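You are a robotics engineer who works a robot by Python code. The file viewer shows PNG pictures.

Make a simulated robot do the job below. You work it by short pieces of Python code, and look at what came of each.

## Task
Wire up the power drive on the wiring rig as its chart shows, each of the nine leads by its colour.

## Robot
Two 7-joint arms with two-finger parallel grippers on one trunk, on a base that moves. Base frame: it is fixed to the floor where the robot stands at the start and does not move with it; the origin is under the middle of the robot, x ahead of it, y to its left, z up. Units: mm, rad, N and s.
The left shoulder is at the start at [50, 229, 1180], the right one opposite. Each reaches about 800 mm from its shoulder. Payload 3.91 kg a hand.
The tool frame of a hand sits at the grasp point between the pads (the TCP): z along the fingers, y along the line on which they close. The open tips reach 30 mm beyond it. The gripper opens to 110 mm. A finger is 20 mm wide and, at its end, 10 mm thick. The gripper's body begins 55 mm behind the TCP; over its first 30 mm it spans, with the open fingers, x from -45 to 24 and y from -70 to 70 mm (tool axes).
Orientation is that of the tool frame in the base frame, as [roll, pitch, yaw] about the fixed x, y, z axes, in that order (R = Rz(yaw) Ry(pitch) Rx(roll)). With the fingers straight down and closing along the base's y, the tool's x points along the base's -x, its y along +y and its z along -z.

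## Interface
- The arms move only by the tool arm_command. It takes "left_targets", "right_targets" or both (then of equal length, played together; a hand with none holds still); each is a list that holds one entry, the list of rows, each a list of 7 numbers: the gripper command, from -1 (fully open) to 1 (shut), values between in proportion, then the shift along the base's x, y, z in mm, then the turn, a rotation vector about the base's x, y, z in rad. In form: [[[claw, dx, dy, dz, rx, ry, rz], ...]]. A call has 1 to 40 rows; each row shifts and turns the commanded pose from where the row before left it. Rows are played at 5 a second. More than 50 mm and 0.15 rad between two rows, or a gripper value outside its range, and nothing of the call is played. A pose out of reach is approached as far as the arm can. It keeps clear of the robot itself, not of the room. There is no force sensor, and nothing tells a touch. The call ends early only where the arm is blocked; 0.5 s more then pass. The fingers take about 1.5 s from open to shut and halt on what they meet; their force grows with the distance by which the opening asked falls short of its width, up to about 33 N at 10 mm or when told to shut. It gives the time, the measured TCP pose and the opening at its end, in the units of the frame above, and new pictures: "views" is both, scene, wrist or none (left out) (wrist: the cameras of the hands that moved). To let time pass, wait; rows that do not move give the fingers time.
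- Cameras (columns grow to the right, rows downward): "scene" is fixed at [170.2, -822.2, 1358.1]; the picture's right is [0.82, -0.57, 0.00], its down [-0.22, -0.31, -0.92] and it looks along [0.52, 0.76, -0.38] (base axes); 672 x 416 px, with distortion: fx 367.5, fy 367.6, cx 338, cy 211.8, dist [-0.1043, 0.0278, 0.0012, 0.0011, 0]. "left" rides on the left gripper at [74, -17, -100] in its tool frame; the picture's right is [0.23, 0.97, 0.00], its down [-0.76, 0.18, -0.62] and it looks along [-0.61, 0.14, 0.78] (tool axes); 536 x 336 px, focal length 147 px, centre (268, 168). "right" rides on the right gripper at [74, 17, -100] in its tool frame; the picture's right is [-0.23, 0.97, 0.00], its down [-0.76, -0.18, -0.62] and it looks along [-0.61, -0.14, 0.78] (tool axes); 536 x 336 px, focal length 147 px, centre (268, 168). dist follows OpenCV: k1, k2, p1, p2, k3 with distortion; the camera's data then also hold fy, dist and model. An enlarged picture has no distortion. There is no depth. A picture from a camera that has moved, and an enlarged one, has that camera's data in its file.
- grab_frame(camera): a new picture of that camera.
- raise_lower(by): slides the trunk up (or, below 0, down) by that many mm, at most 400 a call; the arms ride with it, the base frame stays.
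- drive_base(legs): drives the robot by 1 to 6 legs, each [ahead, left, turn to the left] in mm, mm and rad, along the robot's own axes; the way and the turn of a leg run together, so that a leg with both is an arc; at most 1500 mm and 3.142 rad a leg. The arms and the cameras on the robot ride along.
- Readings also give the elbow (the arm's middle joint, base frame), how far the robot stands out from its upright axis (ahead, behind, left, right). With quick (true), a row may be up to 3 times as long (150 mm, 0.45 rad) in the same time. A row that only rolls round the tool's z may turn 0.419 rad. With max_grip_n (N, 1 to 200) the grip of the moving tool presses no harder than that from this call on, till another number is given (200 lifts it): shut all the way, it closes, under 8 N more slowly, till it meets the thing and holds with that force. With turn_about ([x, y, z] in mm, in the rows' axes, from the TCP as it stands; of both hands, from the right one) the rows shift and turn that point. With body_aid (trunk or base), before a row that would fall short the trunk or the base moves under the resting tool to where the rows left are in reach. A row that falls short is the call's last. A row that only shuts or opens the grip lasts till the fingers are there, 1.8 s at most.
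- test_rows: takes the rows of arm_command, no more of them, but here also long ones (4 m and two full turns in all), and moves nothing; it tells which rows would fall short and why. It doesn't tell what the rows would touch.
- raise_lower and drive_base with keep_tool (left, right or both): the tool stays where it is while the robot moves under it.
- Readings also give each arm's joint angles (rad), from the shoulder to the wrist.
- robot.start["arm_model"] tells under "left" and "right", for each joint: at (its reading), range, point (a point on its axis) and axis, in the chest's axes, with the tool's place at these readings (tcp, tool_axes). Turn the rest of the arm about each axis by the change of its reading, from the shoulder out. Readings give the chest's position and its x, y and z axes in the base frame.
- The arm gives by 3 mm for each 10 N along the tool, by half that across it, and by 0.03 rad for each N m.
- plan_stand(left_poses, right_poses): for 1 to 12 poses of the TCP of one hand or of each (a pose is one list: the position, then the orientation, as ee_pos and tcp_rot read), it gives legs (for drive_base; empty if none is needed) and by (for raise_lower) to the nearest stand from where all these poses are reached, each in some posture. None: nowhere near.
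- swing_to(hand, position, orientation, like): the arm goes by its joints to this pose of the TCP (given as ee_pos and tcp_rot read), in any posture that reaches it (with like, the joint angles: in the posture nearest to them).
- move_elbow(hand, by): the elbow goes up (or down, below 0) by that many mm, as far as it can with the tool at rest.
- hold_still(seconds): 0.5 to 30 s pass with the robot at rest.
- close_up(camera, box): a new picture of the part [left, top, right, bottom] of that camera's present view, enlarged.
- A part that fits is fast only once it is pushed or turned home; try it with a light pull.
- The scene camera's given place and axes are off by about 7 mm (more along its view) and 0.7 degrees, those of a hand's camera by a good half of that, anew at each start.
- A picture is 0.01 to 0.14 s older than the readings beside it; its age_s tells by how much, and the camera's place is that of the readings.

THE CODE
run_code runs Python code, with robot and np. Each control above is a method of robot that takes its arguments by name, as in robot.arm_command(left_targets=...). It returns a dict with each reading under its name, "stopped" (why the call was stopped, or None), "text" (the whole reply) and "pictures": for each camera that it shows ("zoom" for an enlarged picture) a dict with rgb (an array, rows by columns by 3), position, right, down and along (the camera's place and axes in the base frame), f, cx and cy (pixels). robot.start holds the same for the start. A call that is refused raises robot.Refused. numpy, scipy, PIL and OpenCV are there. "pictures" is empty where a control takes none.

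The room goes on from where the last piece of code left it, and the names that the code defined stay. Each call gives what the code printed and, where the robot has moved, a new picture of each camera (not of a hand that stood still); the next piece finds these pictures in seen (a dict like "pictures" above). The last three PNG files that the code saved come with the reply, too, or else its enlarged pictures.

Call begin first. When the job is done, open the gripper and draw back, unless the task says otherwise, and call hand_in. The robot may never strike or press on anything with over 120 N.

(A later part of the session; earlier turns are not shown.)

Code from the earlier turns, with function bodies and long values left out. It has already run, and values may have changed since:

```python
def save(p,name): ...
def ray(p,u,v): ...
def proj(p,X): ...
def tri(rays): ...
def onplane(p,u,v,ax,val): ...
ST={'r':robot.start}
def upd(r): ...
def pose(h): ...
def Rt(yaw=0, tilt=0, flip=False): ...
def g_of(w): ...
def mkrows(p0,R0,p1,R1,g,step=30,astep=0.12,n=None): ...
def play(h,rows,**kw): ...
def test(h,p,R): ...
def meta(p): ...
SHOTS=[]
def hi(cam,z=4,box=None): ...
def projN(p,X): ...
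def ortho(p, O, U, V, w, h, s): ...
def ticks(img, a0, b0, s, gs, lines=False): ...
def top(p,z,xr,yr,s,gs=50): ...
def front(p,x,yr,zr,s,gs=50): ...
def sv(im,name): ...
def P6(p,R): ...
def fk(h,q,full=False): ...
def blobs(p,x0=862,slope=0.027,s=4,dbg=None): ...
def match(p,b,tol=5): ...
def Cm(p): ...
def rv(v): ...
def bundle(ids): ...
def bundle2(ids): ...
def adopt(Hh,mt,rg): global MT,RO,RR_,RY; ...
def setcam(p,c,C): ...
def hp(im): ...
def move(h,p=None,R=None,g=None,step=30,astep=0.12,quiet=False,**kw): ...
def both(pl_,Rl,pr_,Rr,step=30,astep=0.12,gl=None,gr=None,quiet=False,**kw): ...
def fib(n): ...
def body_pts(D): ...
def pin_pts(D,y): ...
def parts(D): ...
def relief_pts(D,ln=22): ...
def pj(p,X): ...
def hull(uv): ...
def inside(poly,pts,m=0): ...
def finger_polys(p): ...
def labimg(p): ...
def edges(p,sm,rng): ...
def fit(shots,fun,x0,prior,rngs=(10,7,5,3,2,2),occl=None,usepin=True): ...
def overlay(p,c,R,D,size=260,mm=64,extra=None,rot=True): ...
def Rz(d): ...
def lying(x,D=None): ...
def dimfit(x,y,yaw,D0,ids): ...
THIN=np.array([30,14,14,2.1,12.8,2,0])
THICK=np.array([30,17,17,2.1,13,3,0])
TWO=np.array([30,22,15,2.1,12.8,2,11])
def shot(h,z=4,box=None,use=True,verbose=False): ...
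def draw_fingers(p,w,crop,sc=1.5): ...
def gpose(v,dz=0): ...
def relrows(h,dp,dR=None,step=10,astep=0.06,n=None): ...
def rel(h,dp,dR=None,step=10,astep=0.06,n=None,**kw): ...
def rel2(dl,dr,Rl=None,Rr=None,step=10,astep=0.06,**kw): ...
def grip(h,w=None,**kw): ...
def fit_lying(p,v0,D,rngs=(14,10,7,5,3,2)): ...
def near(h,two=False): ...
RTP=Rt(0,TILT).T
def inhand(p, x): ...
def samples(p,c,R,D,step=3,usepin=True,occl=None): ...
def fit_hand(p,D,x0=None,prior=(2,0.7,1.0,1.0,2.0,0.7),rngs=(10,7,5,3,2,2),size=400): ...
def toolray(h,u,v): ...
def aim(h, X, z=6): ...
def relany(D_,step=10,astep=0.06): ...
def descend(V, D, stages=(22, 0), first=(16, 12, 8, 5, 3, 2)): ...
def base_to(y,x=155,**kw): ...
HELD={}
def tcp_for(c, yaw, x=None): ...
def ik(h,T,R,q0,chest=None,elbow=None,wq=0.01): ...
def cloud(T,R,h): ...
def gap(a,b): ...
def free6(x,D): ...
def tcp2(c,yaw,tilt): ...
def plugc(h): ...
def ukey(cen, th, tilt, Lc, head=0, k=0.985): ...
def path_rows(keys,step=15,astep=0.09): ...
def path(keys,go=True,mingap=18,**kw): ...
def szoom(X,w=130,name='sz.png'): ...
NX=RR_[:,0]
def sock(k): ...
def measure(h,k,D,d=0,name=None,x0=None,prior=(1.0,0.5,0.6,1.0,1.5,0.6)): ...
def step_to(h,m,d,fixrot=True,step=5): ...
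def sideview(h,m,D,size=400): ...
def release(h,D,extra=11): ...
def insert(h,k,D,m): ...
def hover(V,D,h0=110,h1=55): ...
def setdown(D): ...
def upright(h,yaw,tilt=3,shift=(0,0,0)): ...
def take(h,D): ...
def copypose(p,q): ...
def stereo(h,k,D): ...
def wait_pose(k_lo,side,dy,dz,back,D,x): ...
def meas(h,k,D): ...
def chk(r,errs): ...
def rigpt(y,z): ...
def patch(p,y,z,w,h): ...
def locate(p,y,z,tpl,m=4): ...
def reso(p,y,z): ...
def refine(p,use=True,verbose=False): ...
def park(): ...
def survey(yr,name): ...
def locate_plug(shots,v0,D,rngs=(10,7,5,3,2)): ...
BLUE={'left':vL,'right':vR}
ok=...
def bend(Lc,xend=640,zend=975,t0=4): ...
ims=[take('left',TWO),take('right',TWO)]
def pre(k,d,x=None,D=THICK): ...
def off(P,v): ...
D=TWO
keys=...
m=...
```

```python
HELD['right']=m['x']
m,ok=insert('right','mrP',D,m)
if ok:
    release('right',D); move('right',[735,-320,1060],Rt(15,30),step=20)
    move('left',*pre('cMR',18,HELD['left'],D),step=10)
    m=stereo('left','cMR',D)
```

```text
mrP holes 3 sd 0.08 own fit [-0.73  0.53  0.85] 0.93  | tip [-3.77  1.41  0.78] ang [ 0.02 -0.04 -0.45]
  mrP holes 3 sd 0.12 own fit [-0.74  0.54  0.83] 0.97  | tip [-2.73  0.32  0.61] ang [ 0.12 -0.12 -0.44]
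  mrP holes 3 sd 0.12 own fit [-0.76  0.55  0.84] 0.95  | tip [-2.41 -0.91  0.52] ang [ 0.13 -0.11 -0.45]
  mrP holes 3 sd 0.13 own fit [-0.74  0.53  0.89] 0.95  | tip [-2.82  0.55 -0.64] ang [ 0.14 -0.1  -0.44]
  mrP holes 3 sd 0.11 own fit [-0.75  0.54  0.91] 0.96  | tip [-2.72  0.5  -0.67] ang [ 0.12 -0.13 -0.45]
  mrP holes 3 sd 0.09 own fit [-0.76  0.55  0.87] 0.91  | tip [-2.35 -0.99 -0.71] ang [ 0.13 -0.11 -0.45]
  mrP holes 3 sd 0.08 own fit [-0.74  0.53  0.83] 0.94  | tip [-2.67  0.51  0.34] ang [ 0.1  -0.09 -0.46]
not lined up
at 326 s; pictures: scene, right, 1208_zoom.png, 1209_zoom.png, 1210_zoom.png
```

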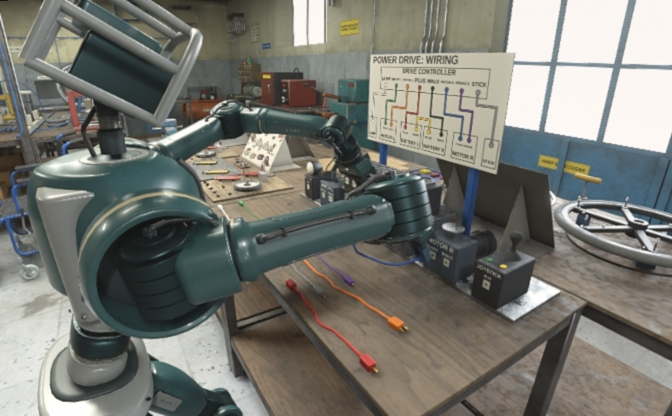

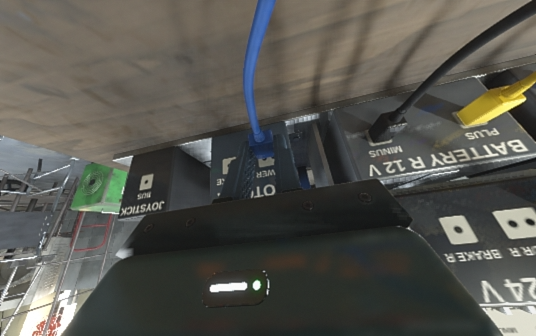

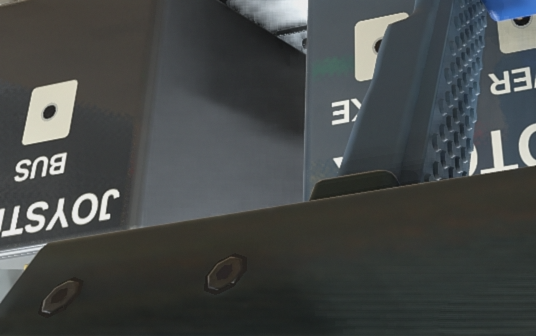

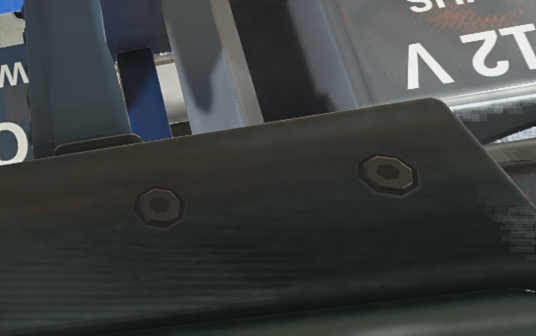

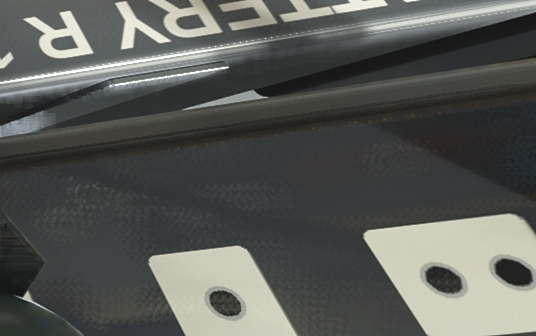

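```python
def insert(h,k,D,m,tol=0.85):
    home=D[4]-0.1
    if m['e'][0]<-5: step_to(h,m,3.5); m=meas(h,k,D)
    for i in range(8):
        if np.hypot(*m['e'][1:])<tol and m['e'][0]>-5: break
        rel(h,RR_@np.array([(-2.5-m['e'][0])*0.6,-0.5*m['e'][1],-0.5*m['e'][2]])); m=meas(h,k,D)
    if np.hypot(*m['e'][1:])>tol+0.2: print('not lined up'); return m,False
    d=6-m['e'][0]; rel(h,RR_@np.array([d,-0.3*m['e'][1],-0.3*m['e'][2]]),step=2); cmd=6.0; m=meas(h,k,D)
    if m['e'][0]<2.0 or np.hypot(*m['e'][1:])>1.2: print('did not enter'); rel(h,-NX*9,step=3); return meas(h,k,D),False
    rel(h,NX*(home+5.5-cmd),step=2); cmd=home+5.5; m=meas(h,k,D)
    for i in range(3):
        last=m['e'][0]; rel(h,NX*1.8,step=1); cmd+=1.8; m=meas(h,k,D)
        if m['e'][0]-last<0.15 and m['e'][0]>home-0.9: break
    else:
        print('not home; command',cmd); rel(h,-NX*(cmd-m['e'][0]-1),step=2); return meas(h,k,D),False
    seat=m['e'][0]; rel(h,-NX*(cmd-seat+2.5),step=2); m=meas(h,k,D); ok=m['e'][0]>seat-0.3
    print('seated at %.2f, after pull %.2f'%(seat,m['e'][0]),'HOLDS' if ok else 'SLIPPED')
    rel(h,NX*3.5,step=2); sv(m['im'],'ins%d.png'%len(SHOTS))
    return m,ok
m,ok=insert('right','mrP',D,m)
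if ok:
    release('right',D); move('right',[735,-320,1060],Rt(15,30),step=20)
    move('left',*pre('cMR',18,HELD['left'],D),step=10)
    m=stereo('left','cMR',D)
```

```text
mrP holes 3 sd 0.12 own fit [-0.75  0.57  0.73] 0.97  | tip [ 4.02 -0.02 -0.01] ang [ 0.15  0.1  -0.29]
  mrP holes 2 sd 0.07 own fit [-0.79  0.57  0.85] 0.99  | tip [12.82  0.04  0.02] ang [ 0.09  0.55 -0.28]
  mrP holes 1 sd 0.07 own fit [-0.79  0.58  0.85] 0.99  | tip [12.84  0.01  0.02] ang [ 0.01  0.65 -0.23]
  mrP holes 1 sd 0.08 own fit [-0.81  0.61  0.83] 0.99  | tip [12.77 -0.    0.13] ang [ 0.24 -0.43 -0.2 ]
seated at 12.84, after pull 12.77 HOLDS
width [32.8]
right at [ 733.5 -318.2 1060.6] err [-1.5  1.8  0.6] rot [-0.04 -0.33 -0.03] w 32.8 elbow [446.0, -575.3, 1237.9]
left at [ 793.3  -78.6 1031.6] err [ 1.96  1.02 -0.05] rot [-0.03  0.04  0.01] w 21.0 elbow [491.3, 143.6, 1215.1]
holes 13 10 own [ 11.51  -0.   -23.59  -0.16   0.63   0.21] 77 0.99 both [ 11.64   0.09 -23.71  -0.07   0.27   0.57] 115 0.94
cMR tip [-17.09   0.95   0.3 ] ang [-0.08  0.21  0.58]
at 337 s; pictures: scene, right, left, ins207.png, st211.png
```

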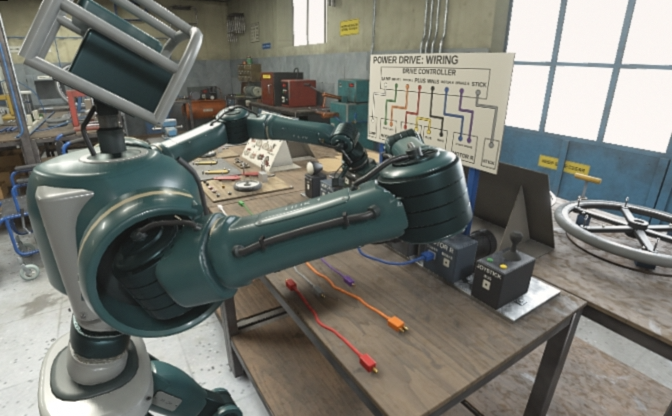

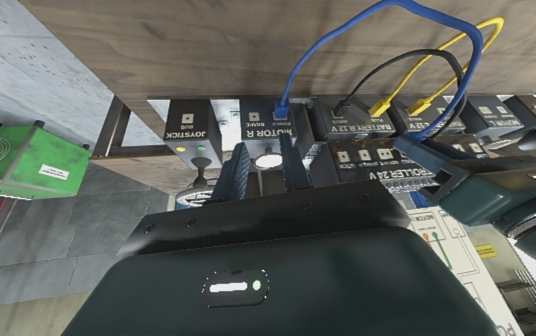

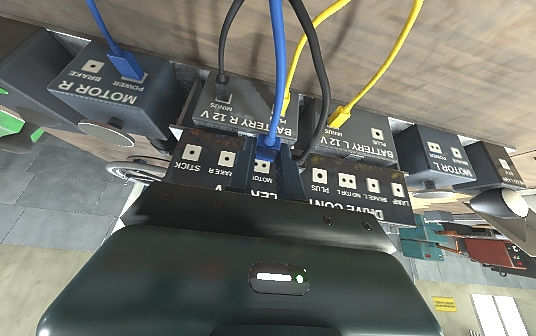

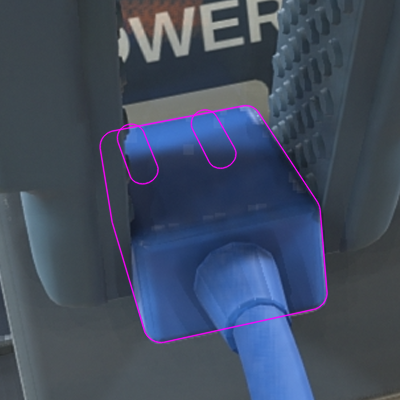

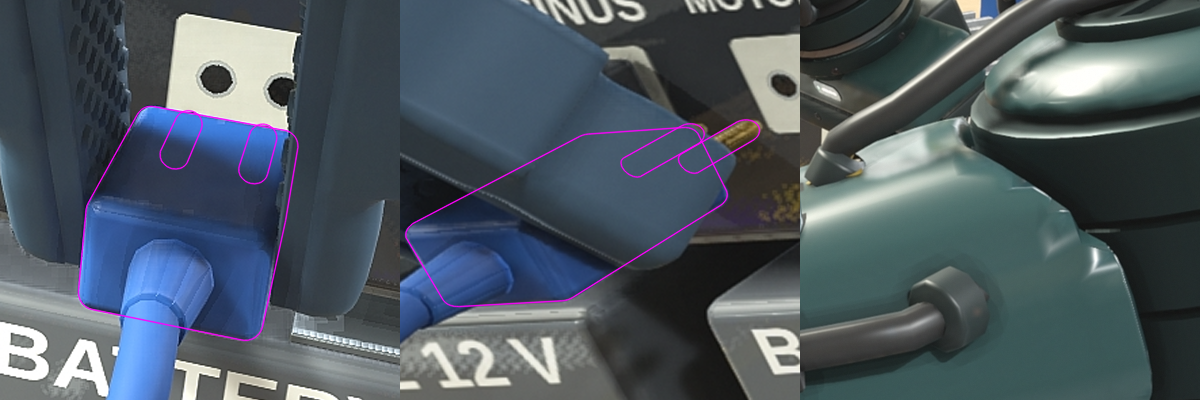

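```python
HELD['left']=m['x']
m,ok=insert('left','cMR',D,m)
if ok:
    release('left',D,8); move('left',[700,0,1100],Rt(-10,25),step=20)
    q=shot('right',4,[240,0,536,196]); sv(q['rgb'][::-1,::-1].copy(),'ab1.png')
    park(); a,b=survey((-560,300),'ab2.png')
```

```text
cMR holes 11 sd 0.03 own fit [-0.15 -0.01 -0.4 ] 1.0  | tip [-4.03  0.32  1.42] ang [ 0.31 -0.08  0.17]
  cMR holes 12 sd 0.03 own fit [-0.15 -0.01 -0.39] 0.99  | tip [-3.23 -0.52  0.25] ang [ 0.34 -0.07  0.13]
  cMR holes 12 sd 0.04 own fit [-0.13 -0.03 -0.38] 1.0  | tip [4.71 0.13 0.06] ang [0.31 0.17 0.19]
  cMR holes 12 sd 0.03 own fit [-0.11 -0.04 -0.36] 1.0  | tip [12.96  0.12 -0.01] ang [0.35 0.46 0.4 ]
  cMR holes 12 sd 0.04 own fit [-0.11 -0.05 -0.34] 1.0  | tip [12.95  0.11 -0.02] ang [0.37 0.6  0.42]
  cMR holes 11 sd 0.04 own fit [-0.12 -0.04 -0.35] 1.0  | tip [12.91  0.12  0.06] ang [ 0.26 -0.27  0.37]
seated at 12.95, after pull 12.91 HOLDS
width [29.9]
left at [ 700.8    0.  1097.5] err [ 0.8  0.  -2.5] rot [-0.29  0.01 -0.14] w 29.9 elbow [426.9, 244.8, 1246.0]
rows 9 gaps [211, 210, 244, 284]
end err [3.  2.5]
at 350 s; pictures: scene, right, left, ins223.png, ab1.png, ab2.png
```

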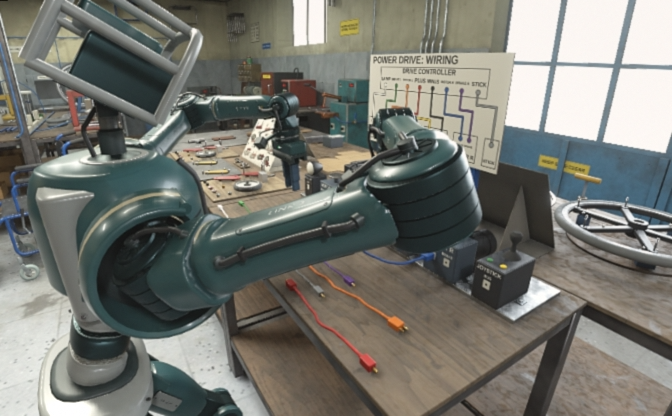

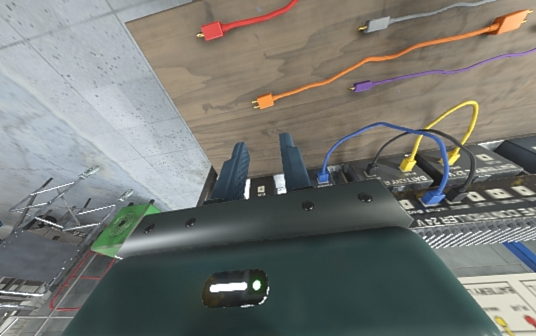

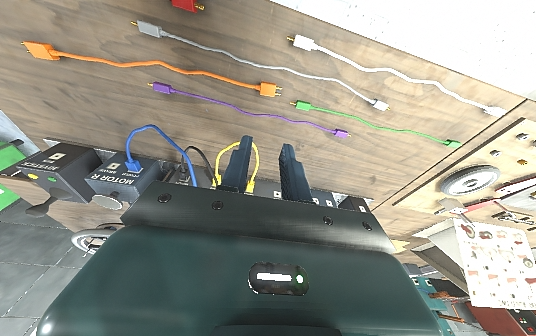

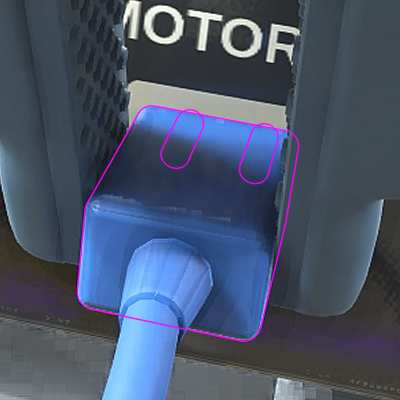

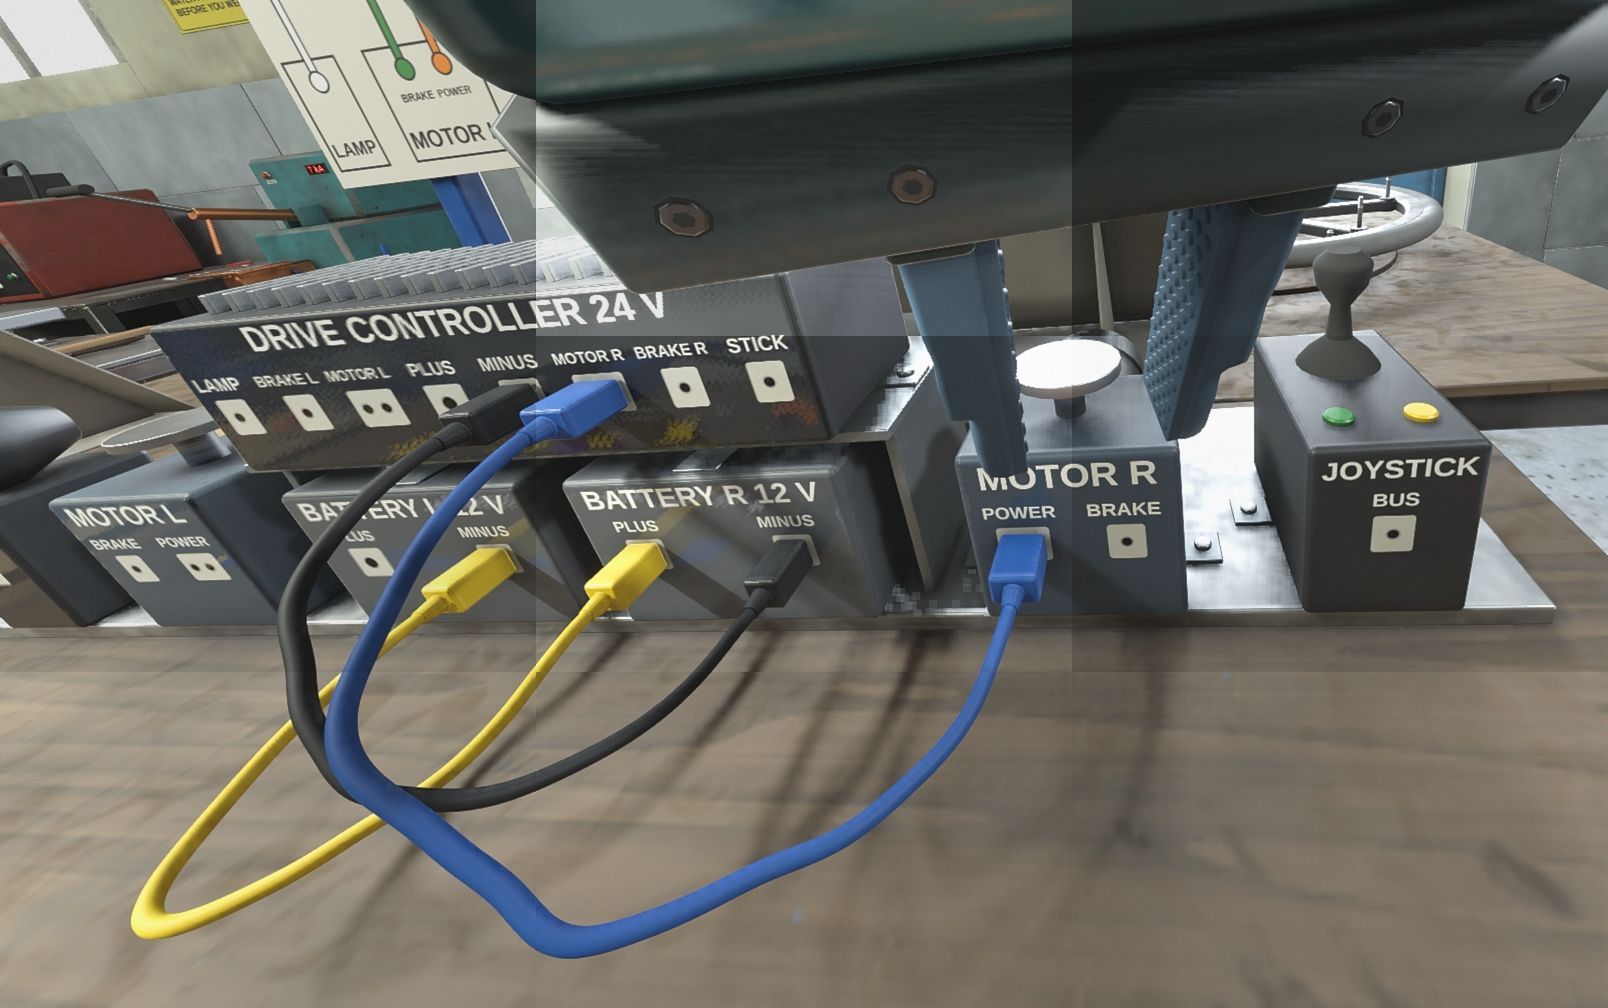

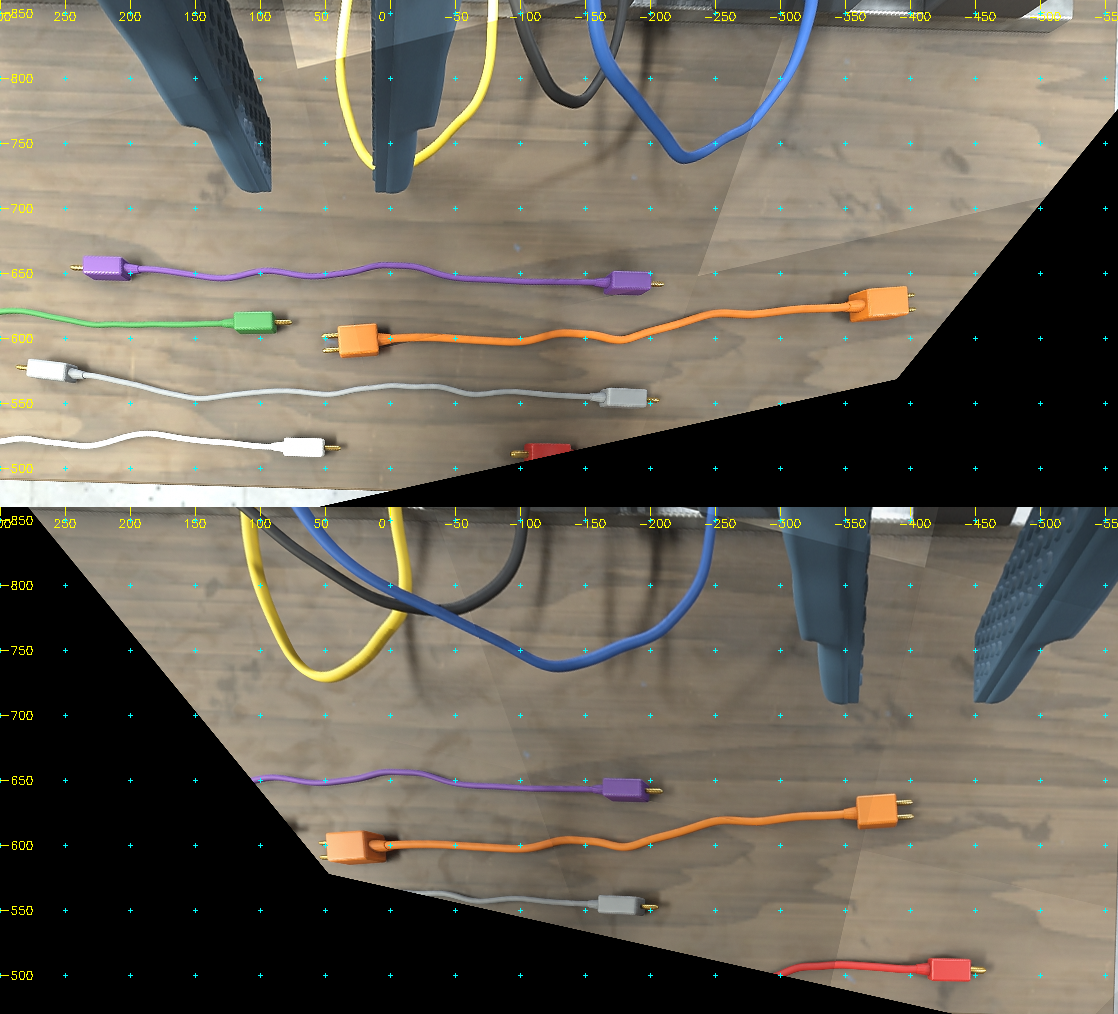

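```python
base_to(100)
vL=[654,217,89]
if hover({'left':vL},THIN): V,ok,mv=descend({'left':vL},THIN)
def settle(mv,lim=0.7):
    d={h:(mv[h][0]*0.6,None) for h in mv if np.linalg.norm(mv[h][0])>lim*1.6}
    if d: relany(d)
if ok:
    settle(mv); imL=take('left',THIN); rel('left',[0,0,8],step=4); rel('left',[2,100,0],step=12)
    q=shot('right'); sv(np.hstack([top(q,857,(560,760),(-250,150),2),imL]),'ac1.png')
    vR=locate_plug([q],[642,-82,-91],THIN,(14,10,7,5,3,2))
```

```text
base [156.5, 99.1, -0.004] [154.6, 100.7, 1136.9] None
gaps [106, 109]
left at [652.6 204.9 938.2] err [-1.17  0.9   0.6 ] rot [-0.32  0.19 -0.34] w 30.6 elbow [506.8, 351.6, 1212.8]
left [653.16 218.36  88.39] 123 0.98 to go [ -0.45  -0.18 -34.13] [ 0.3  -0.21 -0.27]
left [654.01 217.18  88.45] 121 1.0 to go [ -0.03  -1.13 -21.09] [-0.1   0.04 -0.27]
left [654.25 217.25  88.5 ] 118 1.0 to go [-0.72 -0.21  0.14] [-0.11 -0.02  0.25]
width [12.7]
left held [ 12.62   0.02 -25.44   0.11   0.2   -0.15] 45 1.0
[643.68 -81.53 -90.52] 46 1.0
at 364 s; pictures: scene, right, left, desc229.png, ac1.png
```

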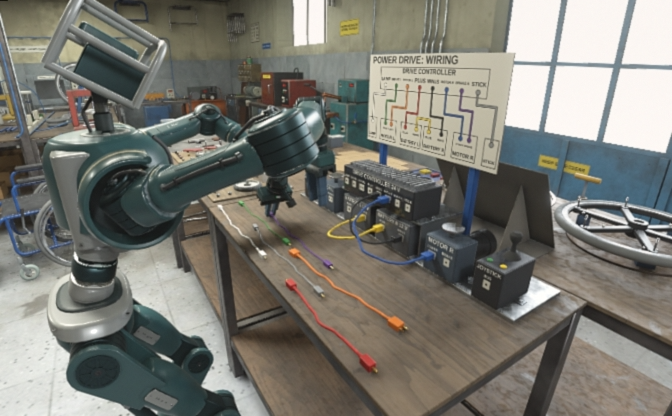

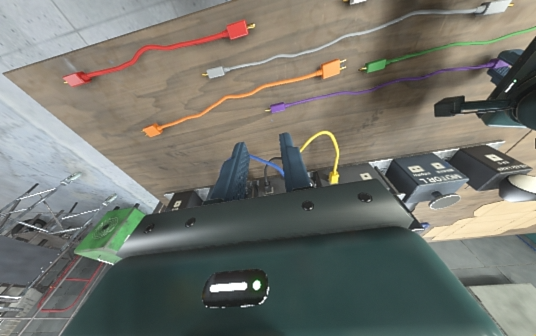

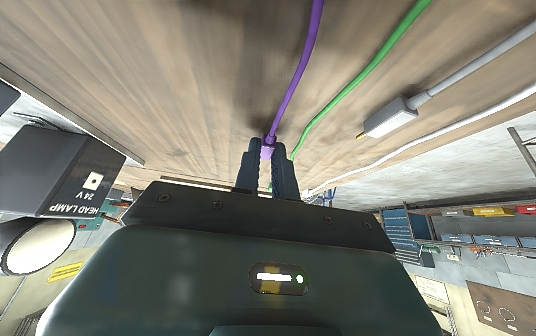

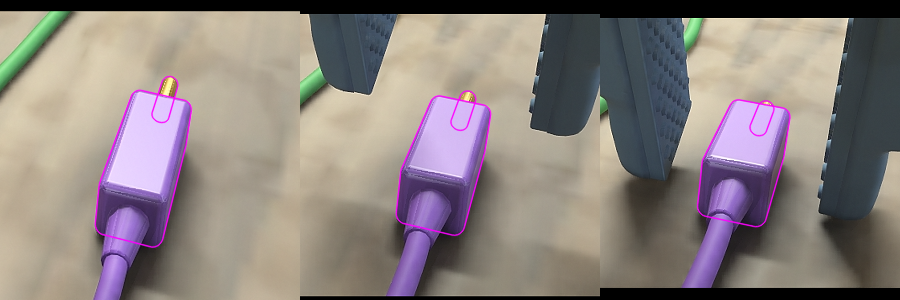

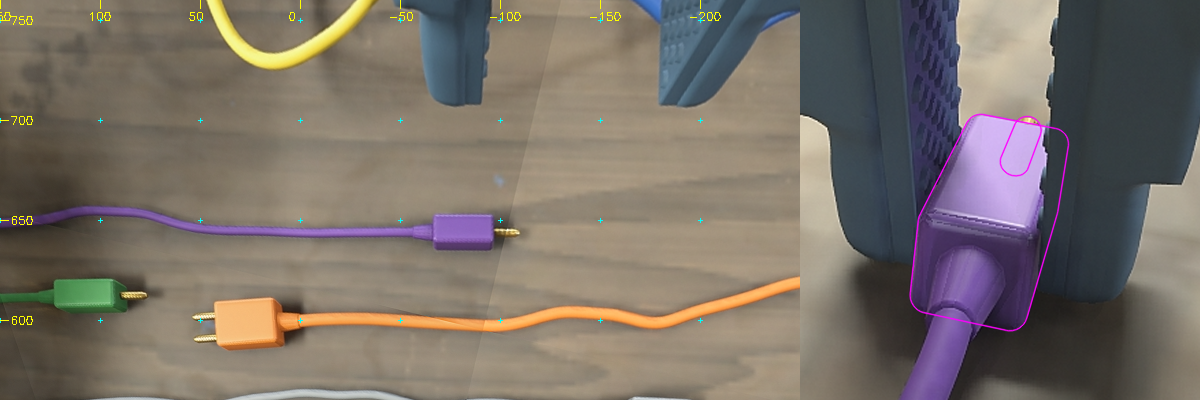

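```python
D=THIN
ok=hover({'right':vR},D)
if ok: V,ok,mv=descend({'right':vR},D)
if ok:
    settle(mv); imR=take('right',D); sv(imR,'ad1.png')
    rel2([-10,0,15],[-10,0,22],step=10)
    ok=bend(369,xend=620,zend=985,t0=24)
if ok:
    base_to(-215)
    keys=[(off(pre('cBR',170,HELD['left'],D),[0,10,35]),off(pre('mrB',150,HELD['right'],D),[0,-10,70])),
      (off(pre('cBR',40,HELD['left'],D),[0,0,20]),pre('mrB',18,HELD['right'],D))]
    if path(keys): m=stereo('right','mrB',D)
```

```text
gaps [76, 81]
right at [642.7 -70.  937.4] err [-1.1  -1.47 -0.2 ] rot [-0.02  0.03  0.06] w 30.8 elbow [492.4, -200.3, 1228.7]
right [643.33 -81.86 -90.39] 129 1.0 to go [  0.6    1.16 -32.94] [-0.01  0.04  0.06]
right [644.28 -81.24 -90.47] 125 0.94 to go [  0.11   0.96 -20.92] [-0.06  0.1  -0.05]
right [643.96 -81.03 -90.7 ] 122 0.88 to go [0.37 0.75 0.7 ] [-0.   -0.03 -0.26]
width [13.0]
right held [ 13.59   0.08 -25.96  -0.23   0.39  -0.03] 42 0.98
span 398.15042241036366 head -1.4941787633591141
rows 25 gaps [78, 86, 85, 85, 76, 79, 81, 94, 104, 119, 124, 115]
end err [1.8 3.3]
base [153.2, -215.1, -0.009] [153.1, -214.6, 1138.7] None
rows 15 gaps [107, 104, 98, 86]
end err [3.3 2.9]
holes 3 12 own [ 13.11   0.19 -25.56  -0.15   0.62   0.17] 44 0.95 both [ 14.11   0.01 -26.35  -0.09  -1.03   0.39] 69 0.9
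mrB tip [-18.71   0.39  -0.72] ang [-0.19 -0.54  0.2 ]
at 386 s; pictures: scene, right, left, desc234.png, ad1.png, st239.png
```

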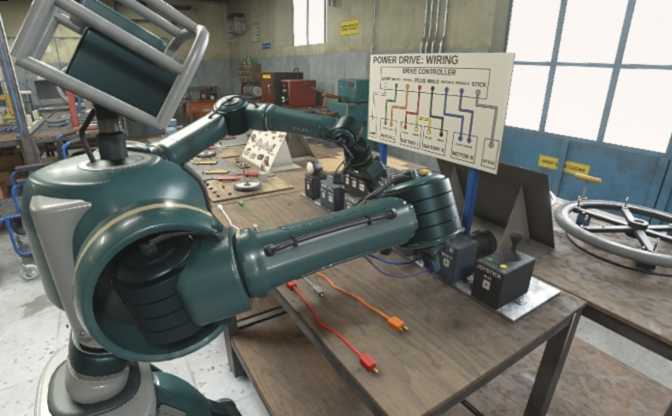

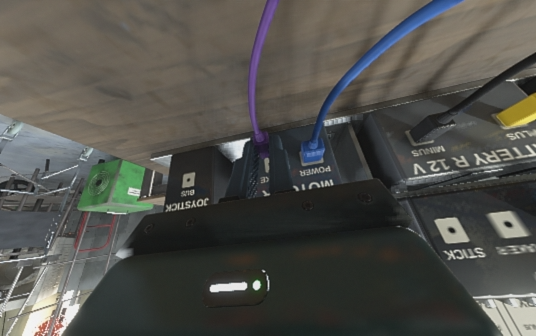

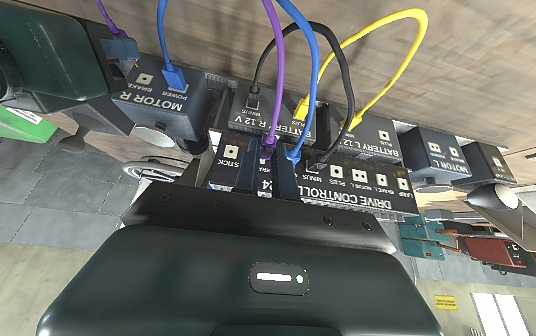

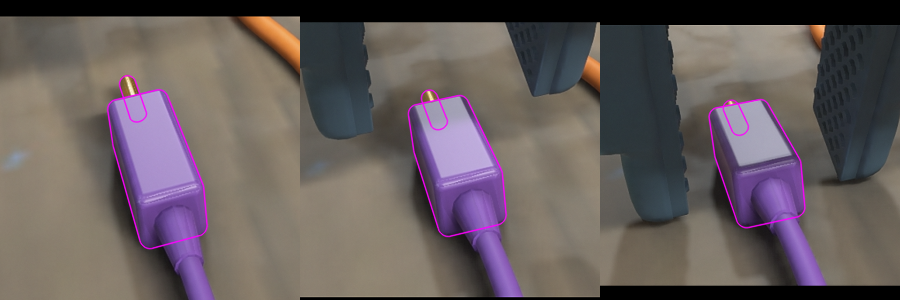

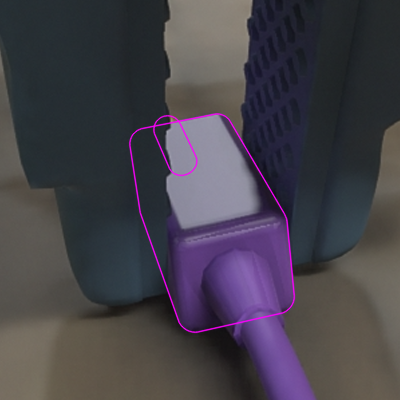

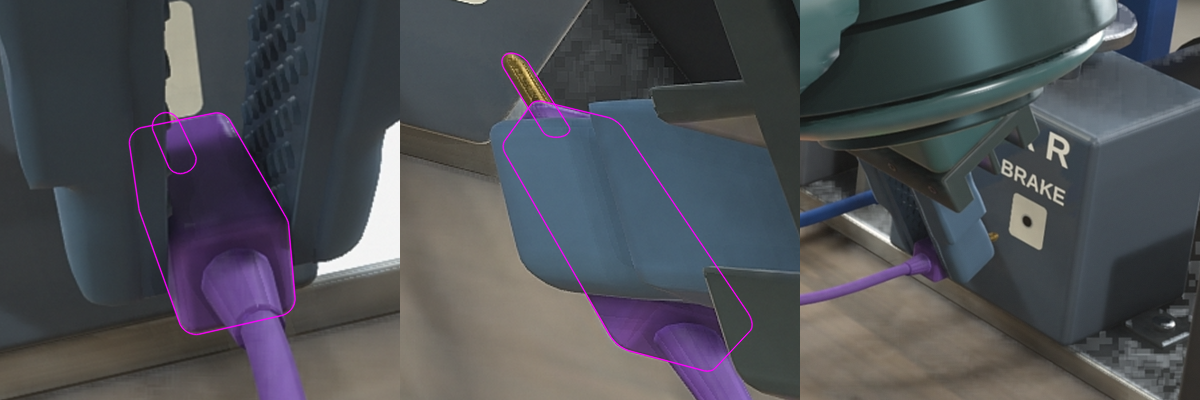

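```python
def adopt_fit(h,k,D,m,w=0.6):
    x=w*m['x']+(1-w)*m['x1']; HELD[h]=x; c,R=inhand(m['q'],x); tip=c+R[:,0]*(15+D[4])
    m=dict(m); m.update(x=x,c=c,R=R,tip=tip,e=(tip-sock(k))@RR_); return m
m=adopt_fit('right','mrB',D,m)
m,ok=insert('right','mrB',D,m)
if ok:
    release('right',D); move('right',[735,-360,1060],Rt(15,30),step=20)
    move('left',*pre('cBR',18,HELD['left'],D),step=10)
    m=stereo('left','cBR',D)
```

```text
mrB holes 2 sd 0.07 own fit [-0.28  0.16  0.89] 0.98  | tip [-3.37 -0.08  0.52] ang [ 0.3  -0.13  0.15]
  mrB holes 2 sd 0.07 own fit [-0.25  0.06  0.53] 1.0  | tip [3.59 0.22 0.46] ang [0.33 0.23 0.3 ]
  mrB holes 2 sd 0.06 own fit [-0.3   0.19  0.87] 1.0  | tip [12.36  0.24  0.37] ang [0.24 0.47 0.25]
  mrB holes 2 sd 0.05 own fit [-0.25  0.17  0.88] 0.98  | tip [12.37  0.22  0.35] ang [0.17 0.72 0.17]
  mrB holes 2 sd 0.05 own fit [-0.25  0.18  0.93] 0.98  | tip [12.42  0.22  0.42] ang [ 0.41 -0.16  0.34]
seated at 12.37, after pull 12.42 HOLDS
width [24.7]
right at [ 734.2 -360.  1060.6] err [-0.8  0.   0.6] rot [ 0.01 -0.14  0.03] w 24.7 elbow [445.4, -607.9, 1246.6]
left at [ 787.1 -123.5 1033.1] err [-2.08 -1.92 -0.3 ] rot [ 0.08  0.03 -0.04] w 12.7 elbow [488.5, 97.5, 1233.1]
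holes 11 6 own [ 12.41  -0.02 -25.31  -0.08   0.71   0.05] 45 0.98 both [ 12.48   0.02 -25.42  -0.33   0.14   0.21] 81 0.9
cBR tip [-20.38  -1.11   0.57] ang [-0.27  0.24  0.14]
at 399 s; pictures: scene, right, left, ins249.png, st253.png
```

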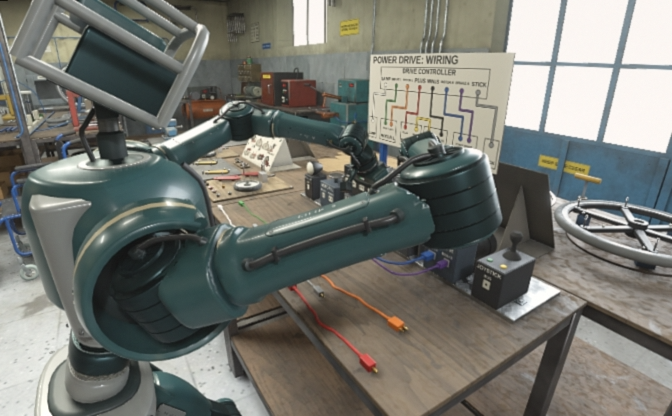

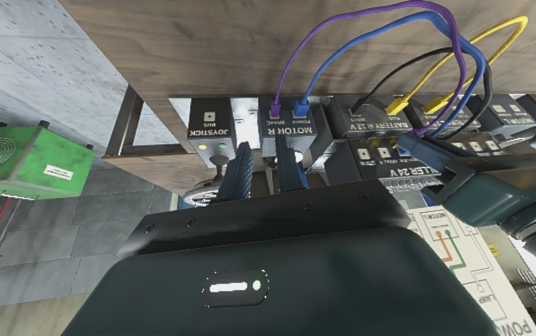

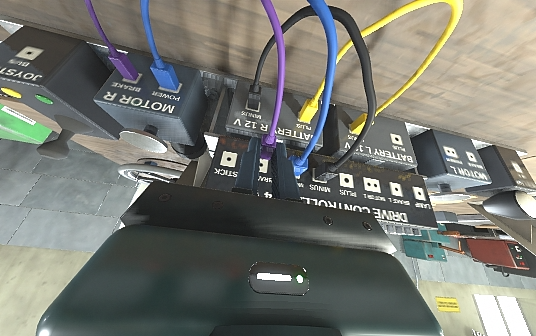

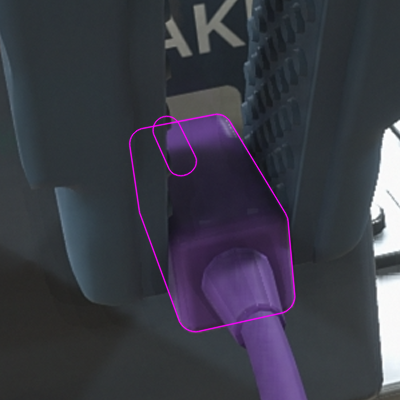

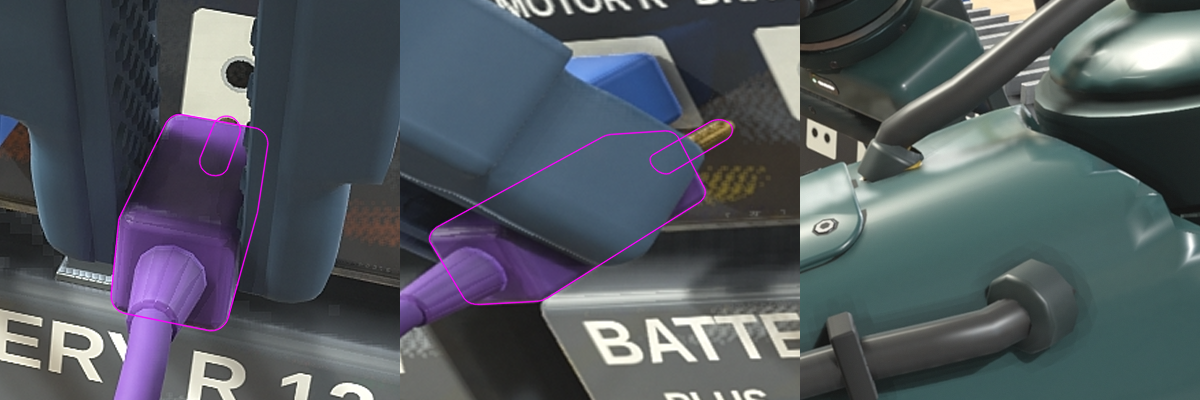

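```python
m=adopt_fit('left','cBR',D,m,0.8)
m,ok=insert('left','cBR',D,m)
if ok:
    release('left',D,9); move('left',[700,-40,1100],Rt(-10,25),step=20)
    q=shot('right',4,[240,0,536,196]); sv(q['rgb'][::-1,::-1].copy(),'ae1.png')
    park(); base_to(-275)
    D=THICK; vL=[511,-118,89]
    ok=hover({'left':vL},D)
    if ok: V,ok,mv=descend({'left':vL},D)
```

```text
cBR holes 7 sd 0.06 own fit [ 0.01 -0.07 -0.13] 1.0  | tip [-3.4   0.4  -0.01] ang [-0.5   0.09  0.08]
  cBR holes 10 sd 0.04 own fit [ 0.   -0.07 -0.07] 1.0  | tip [3.82 0.17 0.24] ang [-0.5   0.27  0.03]
  cBR holes 10 sd 0.05 own fit [-0.19  0.18  0.7 ] 1.0  | tip [12.66  0.2   0.16] ang [-0.2   0.49  0.16]
  cBR holes 10 sd 0.05 own fit [-0.17  0.16  0.62] 1.0  | tip [12.67  0.2   0.16] ang [-0.16  0.56  0.17]
  cBR holes 10 sd 0.05 own fit [-0.17  0.16  0.63] 1.0  | tip [12.64  0.2   0.25] ang [-0.38 -0.44  0.04]
seated at 12.67, after pull 12.64 HOLDS
width [22.8]
left at [ 698.8  -39.9 1100.4] err [-1.2  0.1  0.4] rot [ 0.13 -0.06  0.  ] w 22.8 elbow [423.1, 199.4, 1259.1]
rows 9 gaps [211, 210, 244, 284]
end err [1.8 2. ]
base [152.1, -273.3, 0.004] [153.3, -273.4, 1137.4] None
gaps [143, 146]
left at [ 508.5 -129.7  937.9] err [-2.27  1.3   0.3 ] rot [ 0.14 -0.13 -0.12] w 33.7 elbow [475.0, 20.9, 1271.4]
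left [ 510.51 -120.12   89.11] 142 0.9 to go [  1.63  -3.67 -33.  ] [-0.12  0.13  0.19]
left [ 511.19 -119.9    89.15] 139 0.93 to go [  0.1   -0.78 -20.96] [-0.33 -0.23  0.21]
left [ 510.95 -121.41   89.29] 141 0.86 to go [ 0.27 -0.46 -0.79] [ 0.36 -0.02  0.43]
at 420 s; pictures: scene, right, left, ins263.png, ae1.png, desc267.png
```

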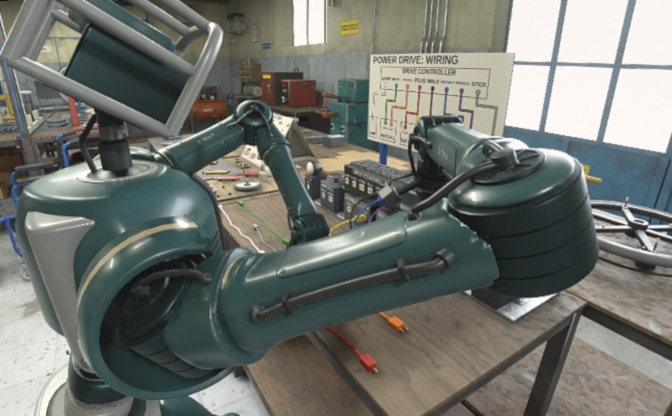

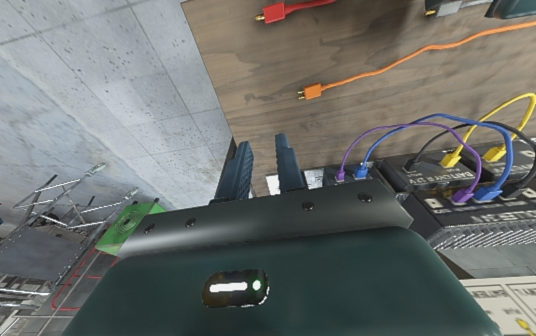

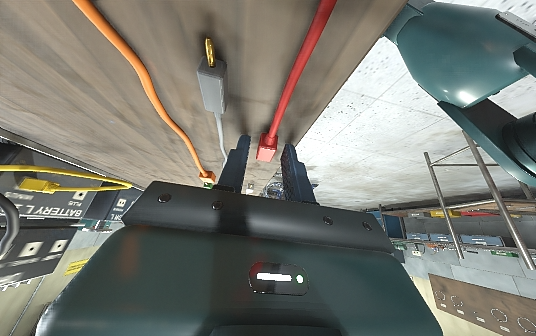

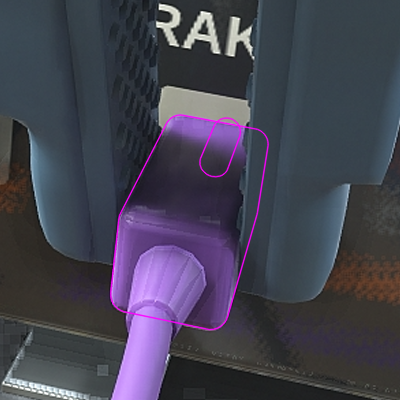

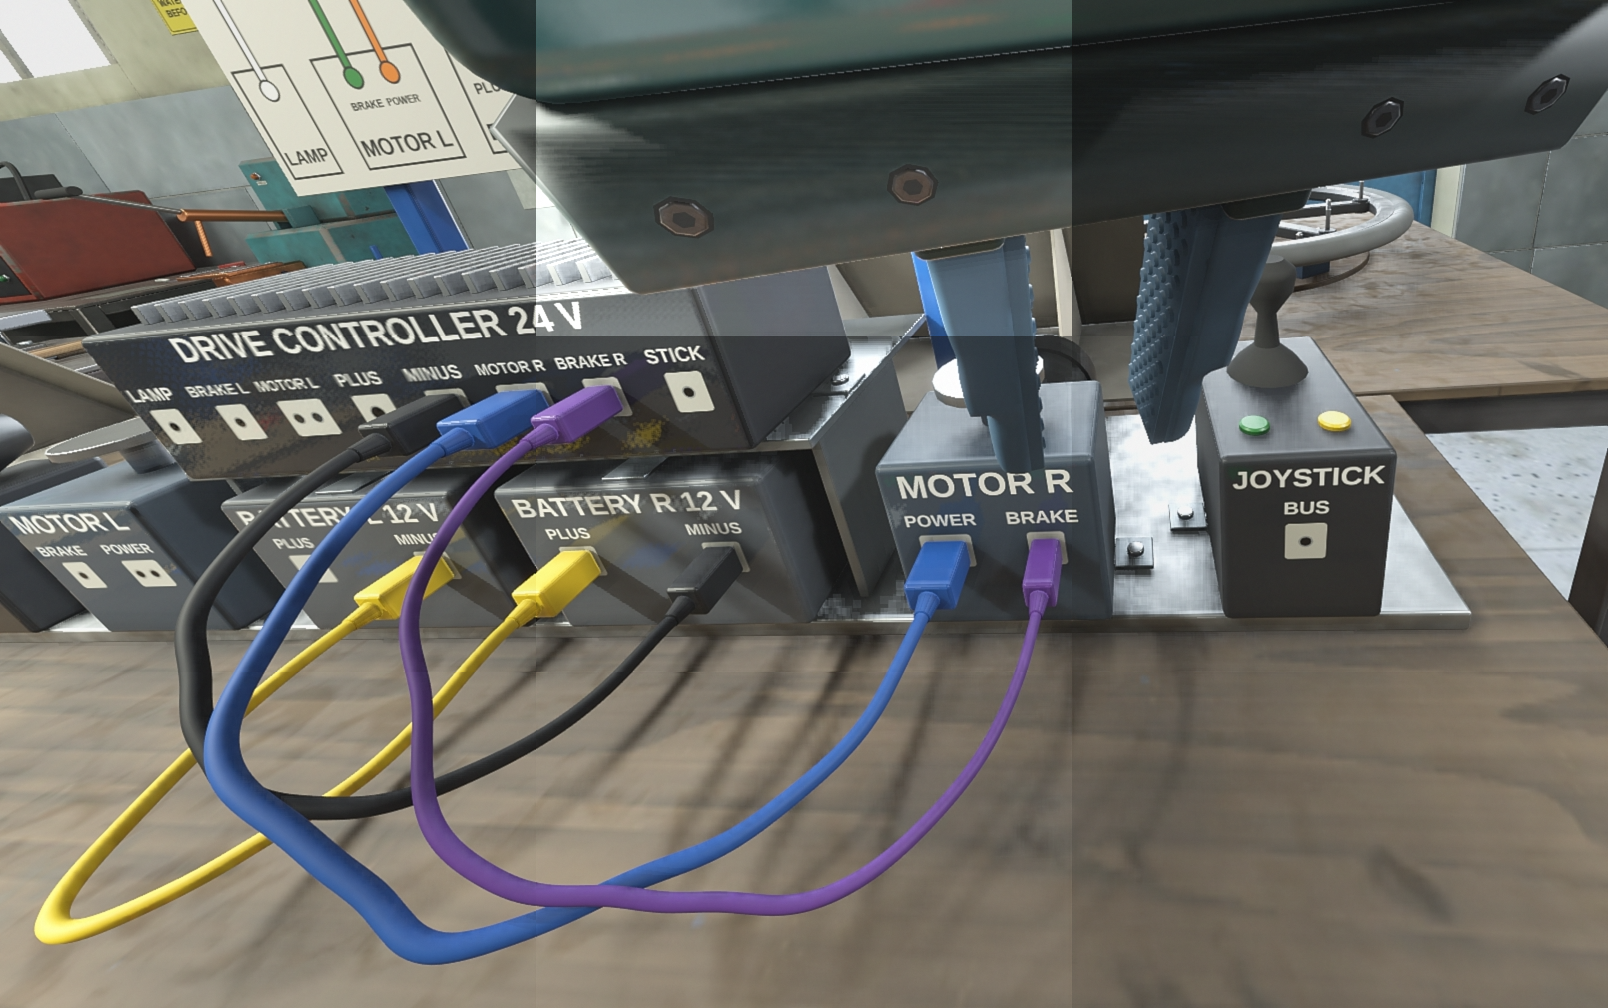

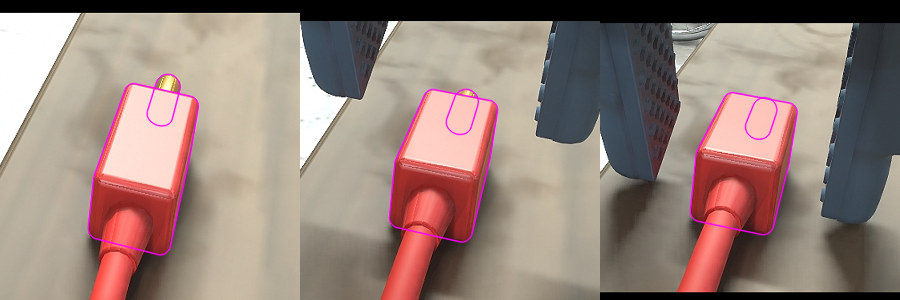

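```python
settle(mv); imL=take('left',D); sv(imL,'af1.png')
upright('left',90,3,(4,-4,0))
vR=[506,-424,-90]
ok=hover({'right':vR},D)
if ok: V,ok,mv=descend({'right':vR},D,first=(24,18,12,8,5,3,2))
```

```text
width [16.0]
left held [ 13.36   0.04 -25.19   0.17   0.15   0.28] 59 1.0
left at [ 517.8 -127.5  910. ] err [ 2.61 -2.23  0.4 ] rot [-0.08  0.03  0.1 ] w 16.0 elbow [447.0, 121.8, 1235.3]
gaps [30, 28]
right at [ 505.8 -412.1  938.2] err [-0.2 -1.1  0.6] rot [ 0.03 -0.18 -0.06] w 33.9 elbow [474.8, -556.3, 1282.1]
right [ 506.36 -427.29  -93.61] 141 0.98 to go [  1.65  -2.48 -33.64] [-0.07  0.21 -3.49]
right [ 505.99 -426.88  -93.58] 143 1.0 to go [ -0.97   0.28 -20.74] [-0.2  -0.16 -0.14]
right [ 505.98 -427.55  -93.57] 146 1.0 to go [ 0.6  -0.72 -0.37] [-0.28 -0.21 -0.12]
at 430 s; pictures: scene, right, left, af1.png, desc271.png
```

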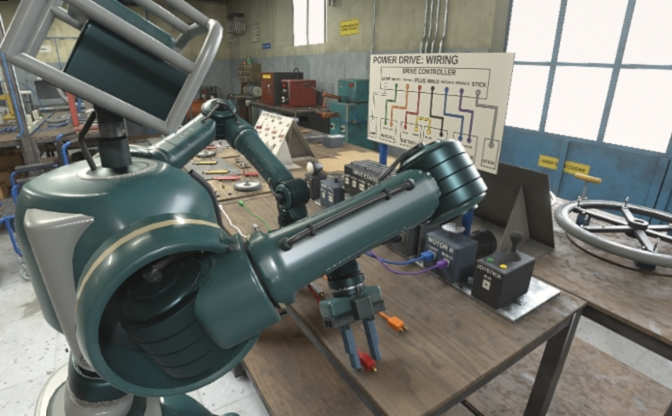

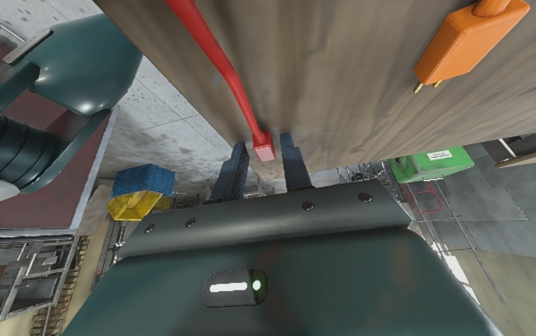

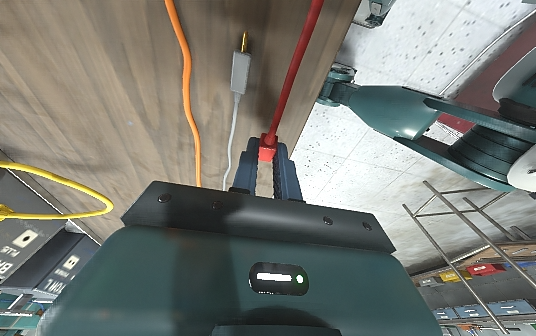

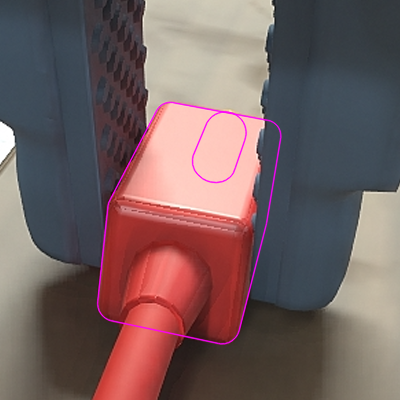

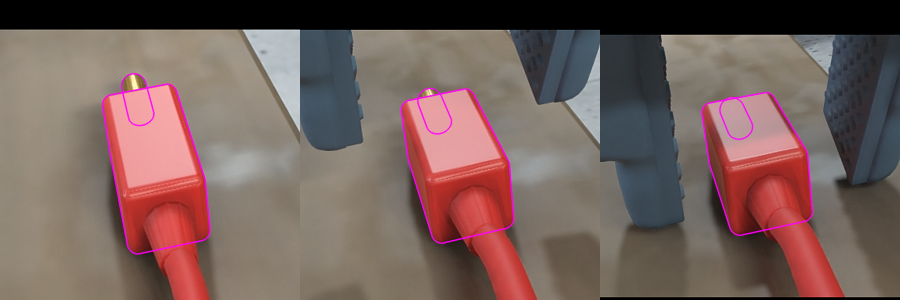

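```python
settle(mv); imR=take('right',D)
ok=bend(279,xend=620,zend=985,t0=4)
if ok:
    base_to(40)
    keys=[(off(pre('blP',170,HELD['left'],D),[0,8,60]),off(pre('cPLUS',185,HELD['right'],D),[0,-50,35])),
          (off(pre('blP',70,HELD['left'],D),[0,0,15]),off(pre('cPLUS',95,HELD['right'],D),[0,-52,35])),
      (pre('blP',18,HELD['left'],D),off(pre('cPLUS',50,HELD['right'],D),[0,-52,35]))]
    if path(keys): m=stereo('left','blP',D)
```

```text
width [15.9]
right held [ 12.89   0.02 -23.85   0.06   0.14  -0.3 ] 59 1.0
span 303.44539862825144 head -2.5655439714973833
rows 29 gaps [51, 46, 53, 64, 55, 55, 48, 51, 50, 57, 64, 59]
end err [1.7 1.7]
base [154.7, 33.5, 0.006] [151.6, 38.9, 1136.7] None
rows 17 gaps [56, 57, 58, 52, 52, 52]
end err [2.  1.3]
holes 4 7 own [ 13.43   0.05 -25.2   -0.12  -0.18   0.49] 58 1.0 both [ 13.65   0.1  -25.34  -0.14  -0.39   0.54] 86 0.98
blP tip [-17.04  -1.38   0.2 ] ang [-0.25 -0.06  0.42]
at 450 s; pictures: scene, right, left, st276.png
```

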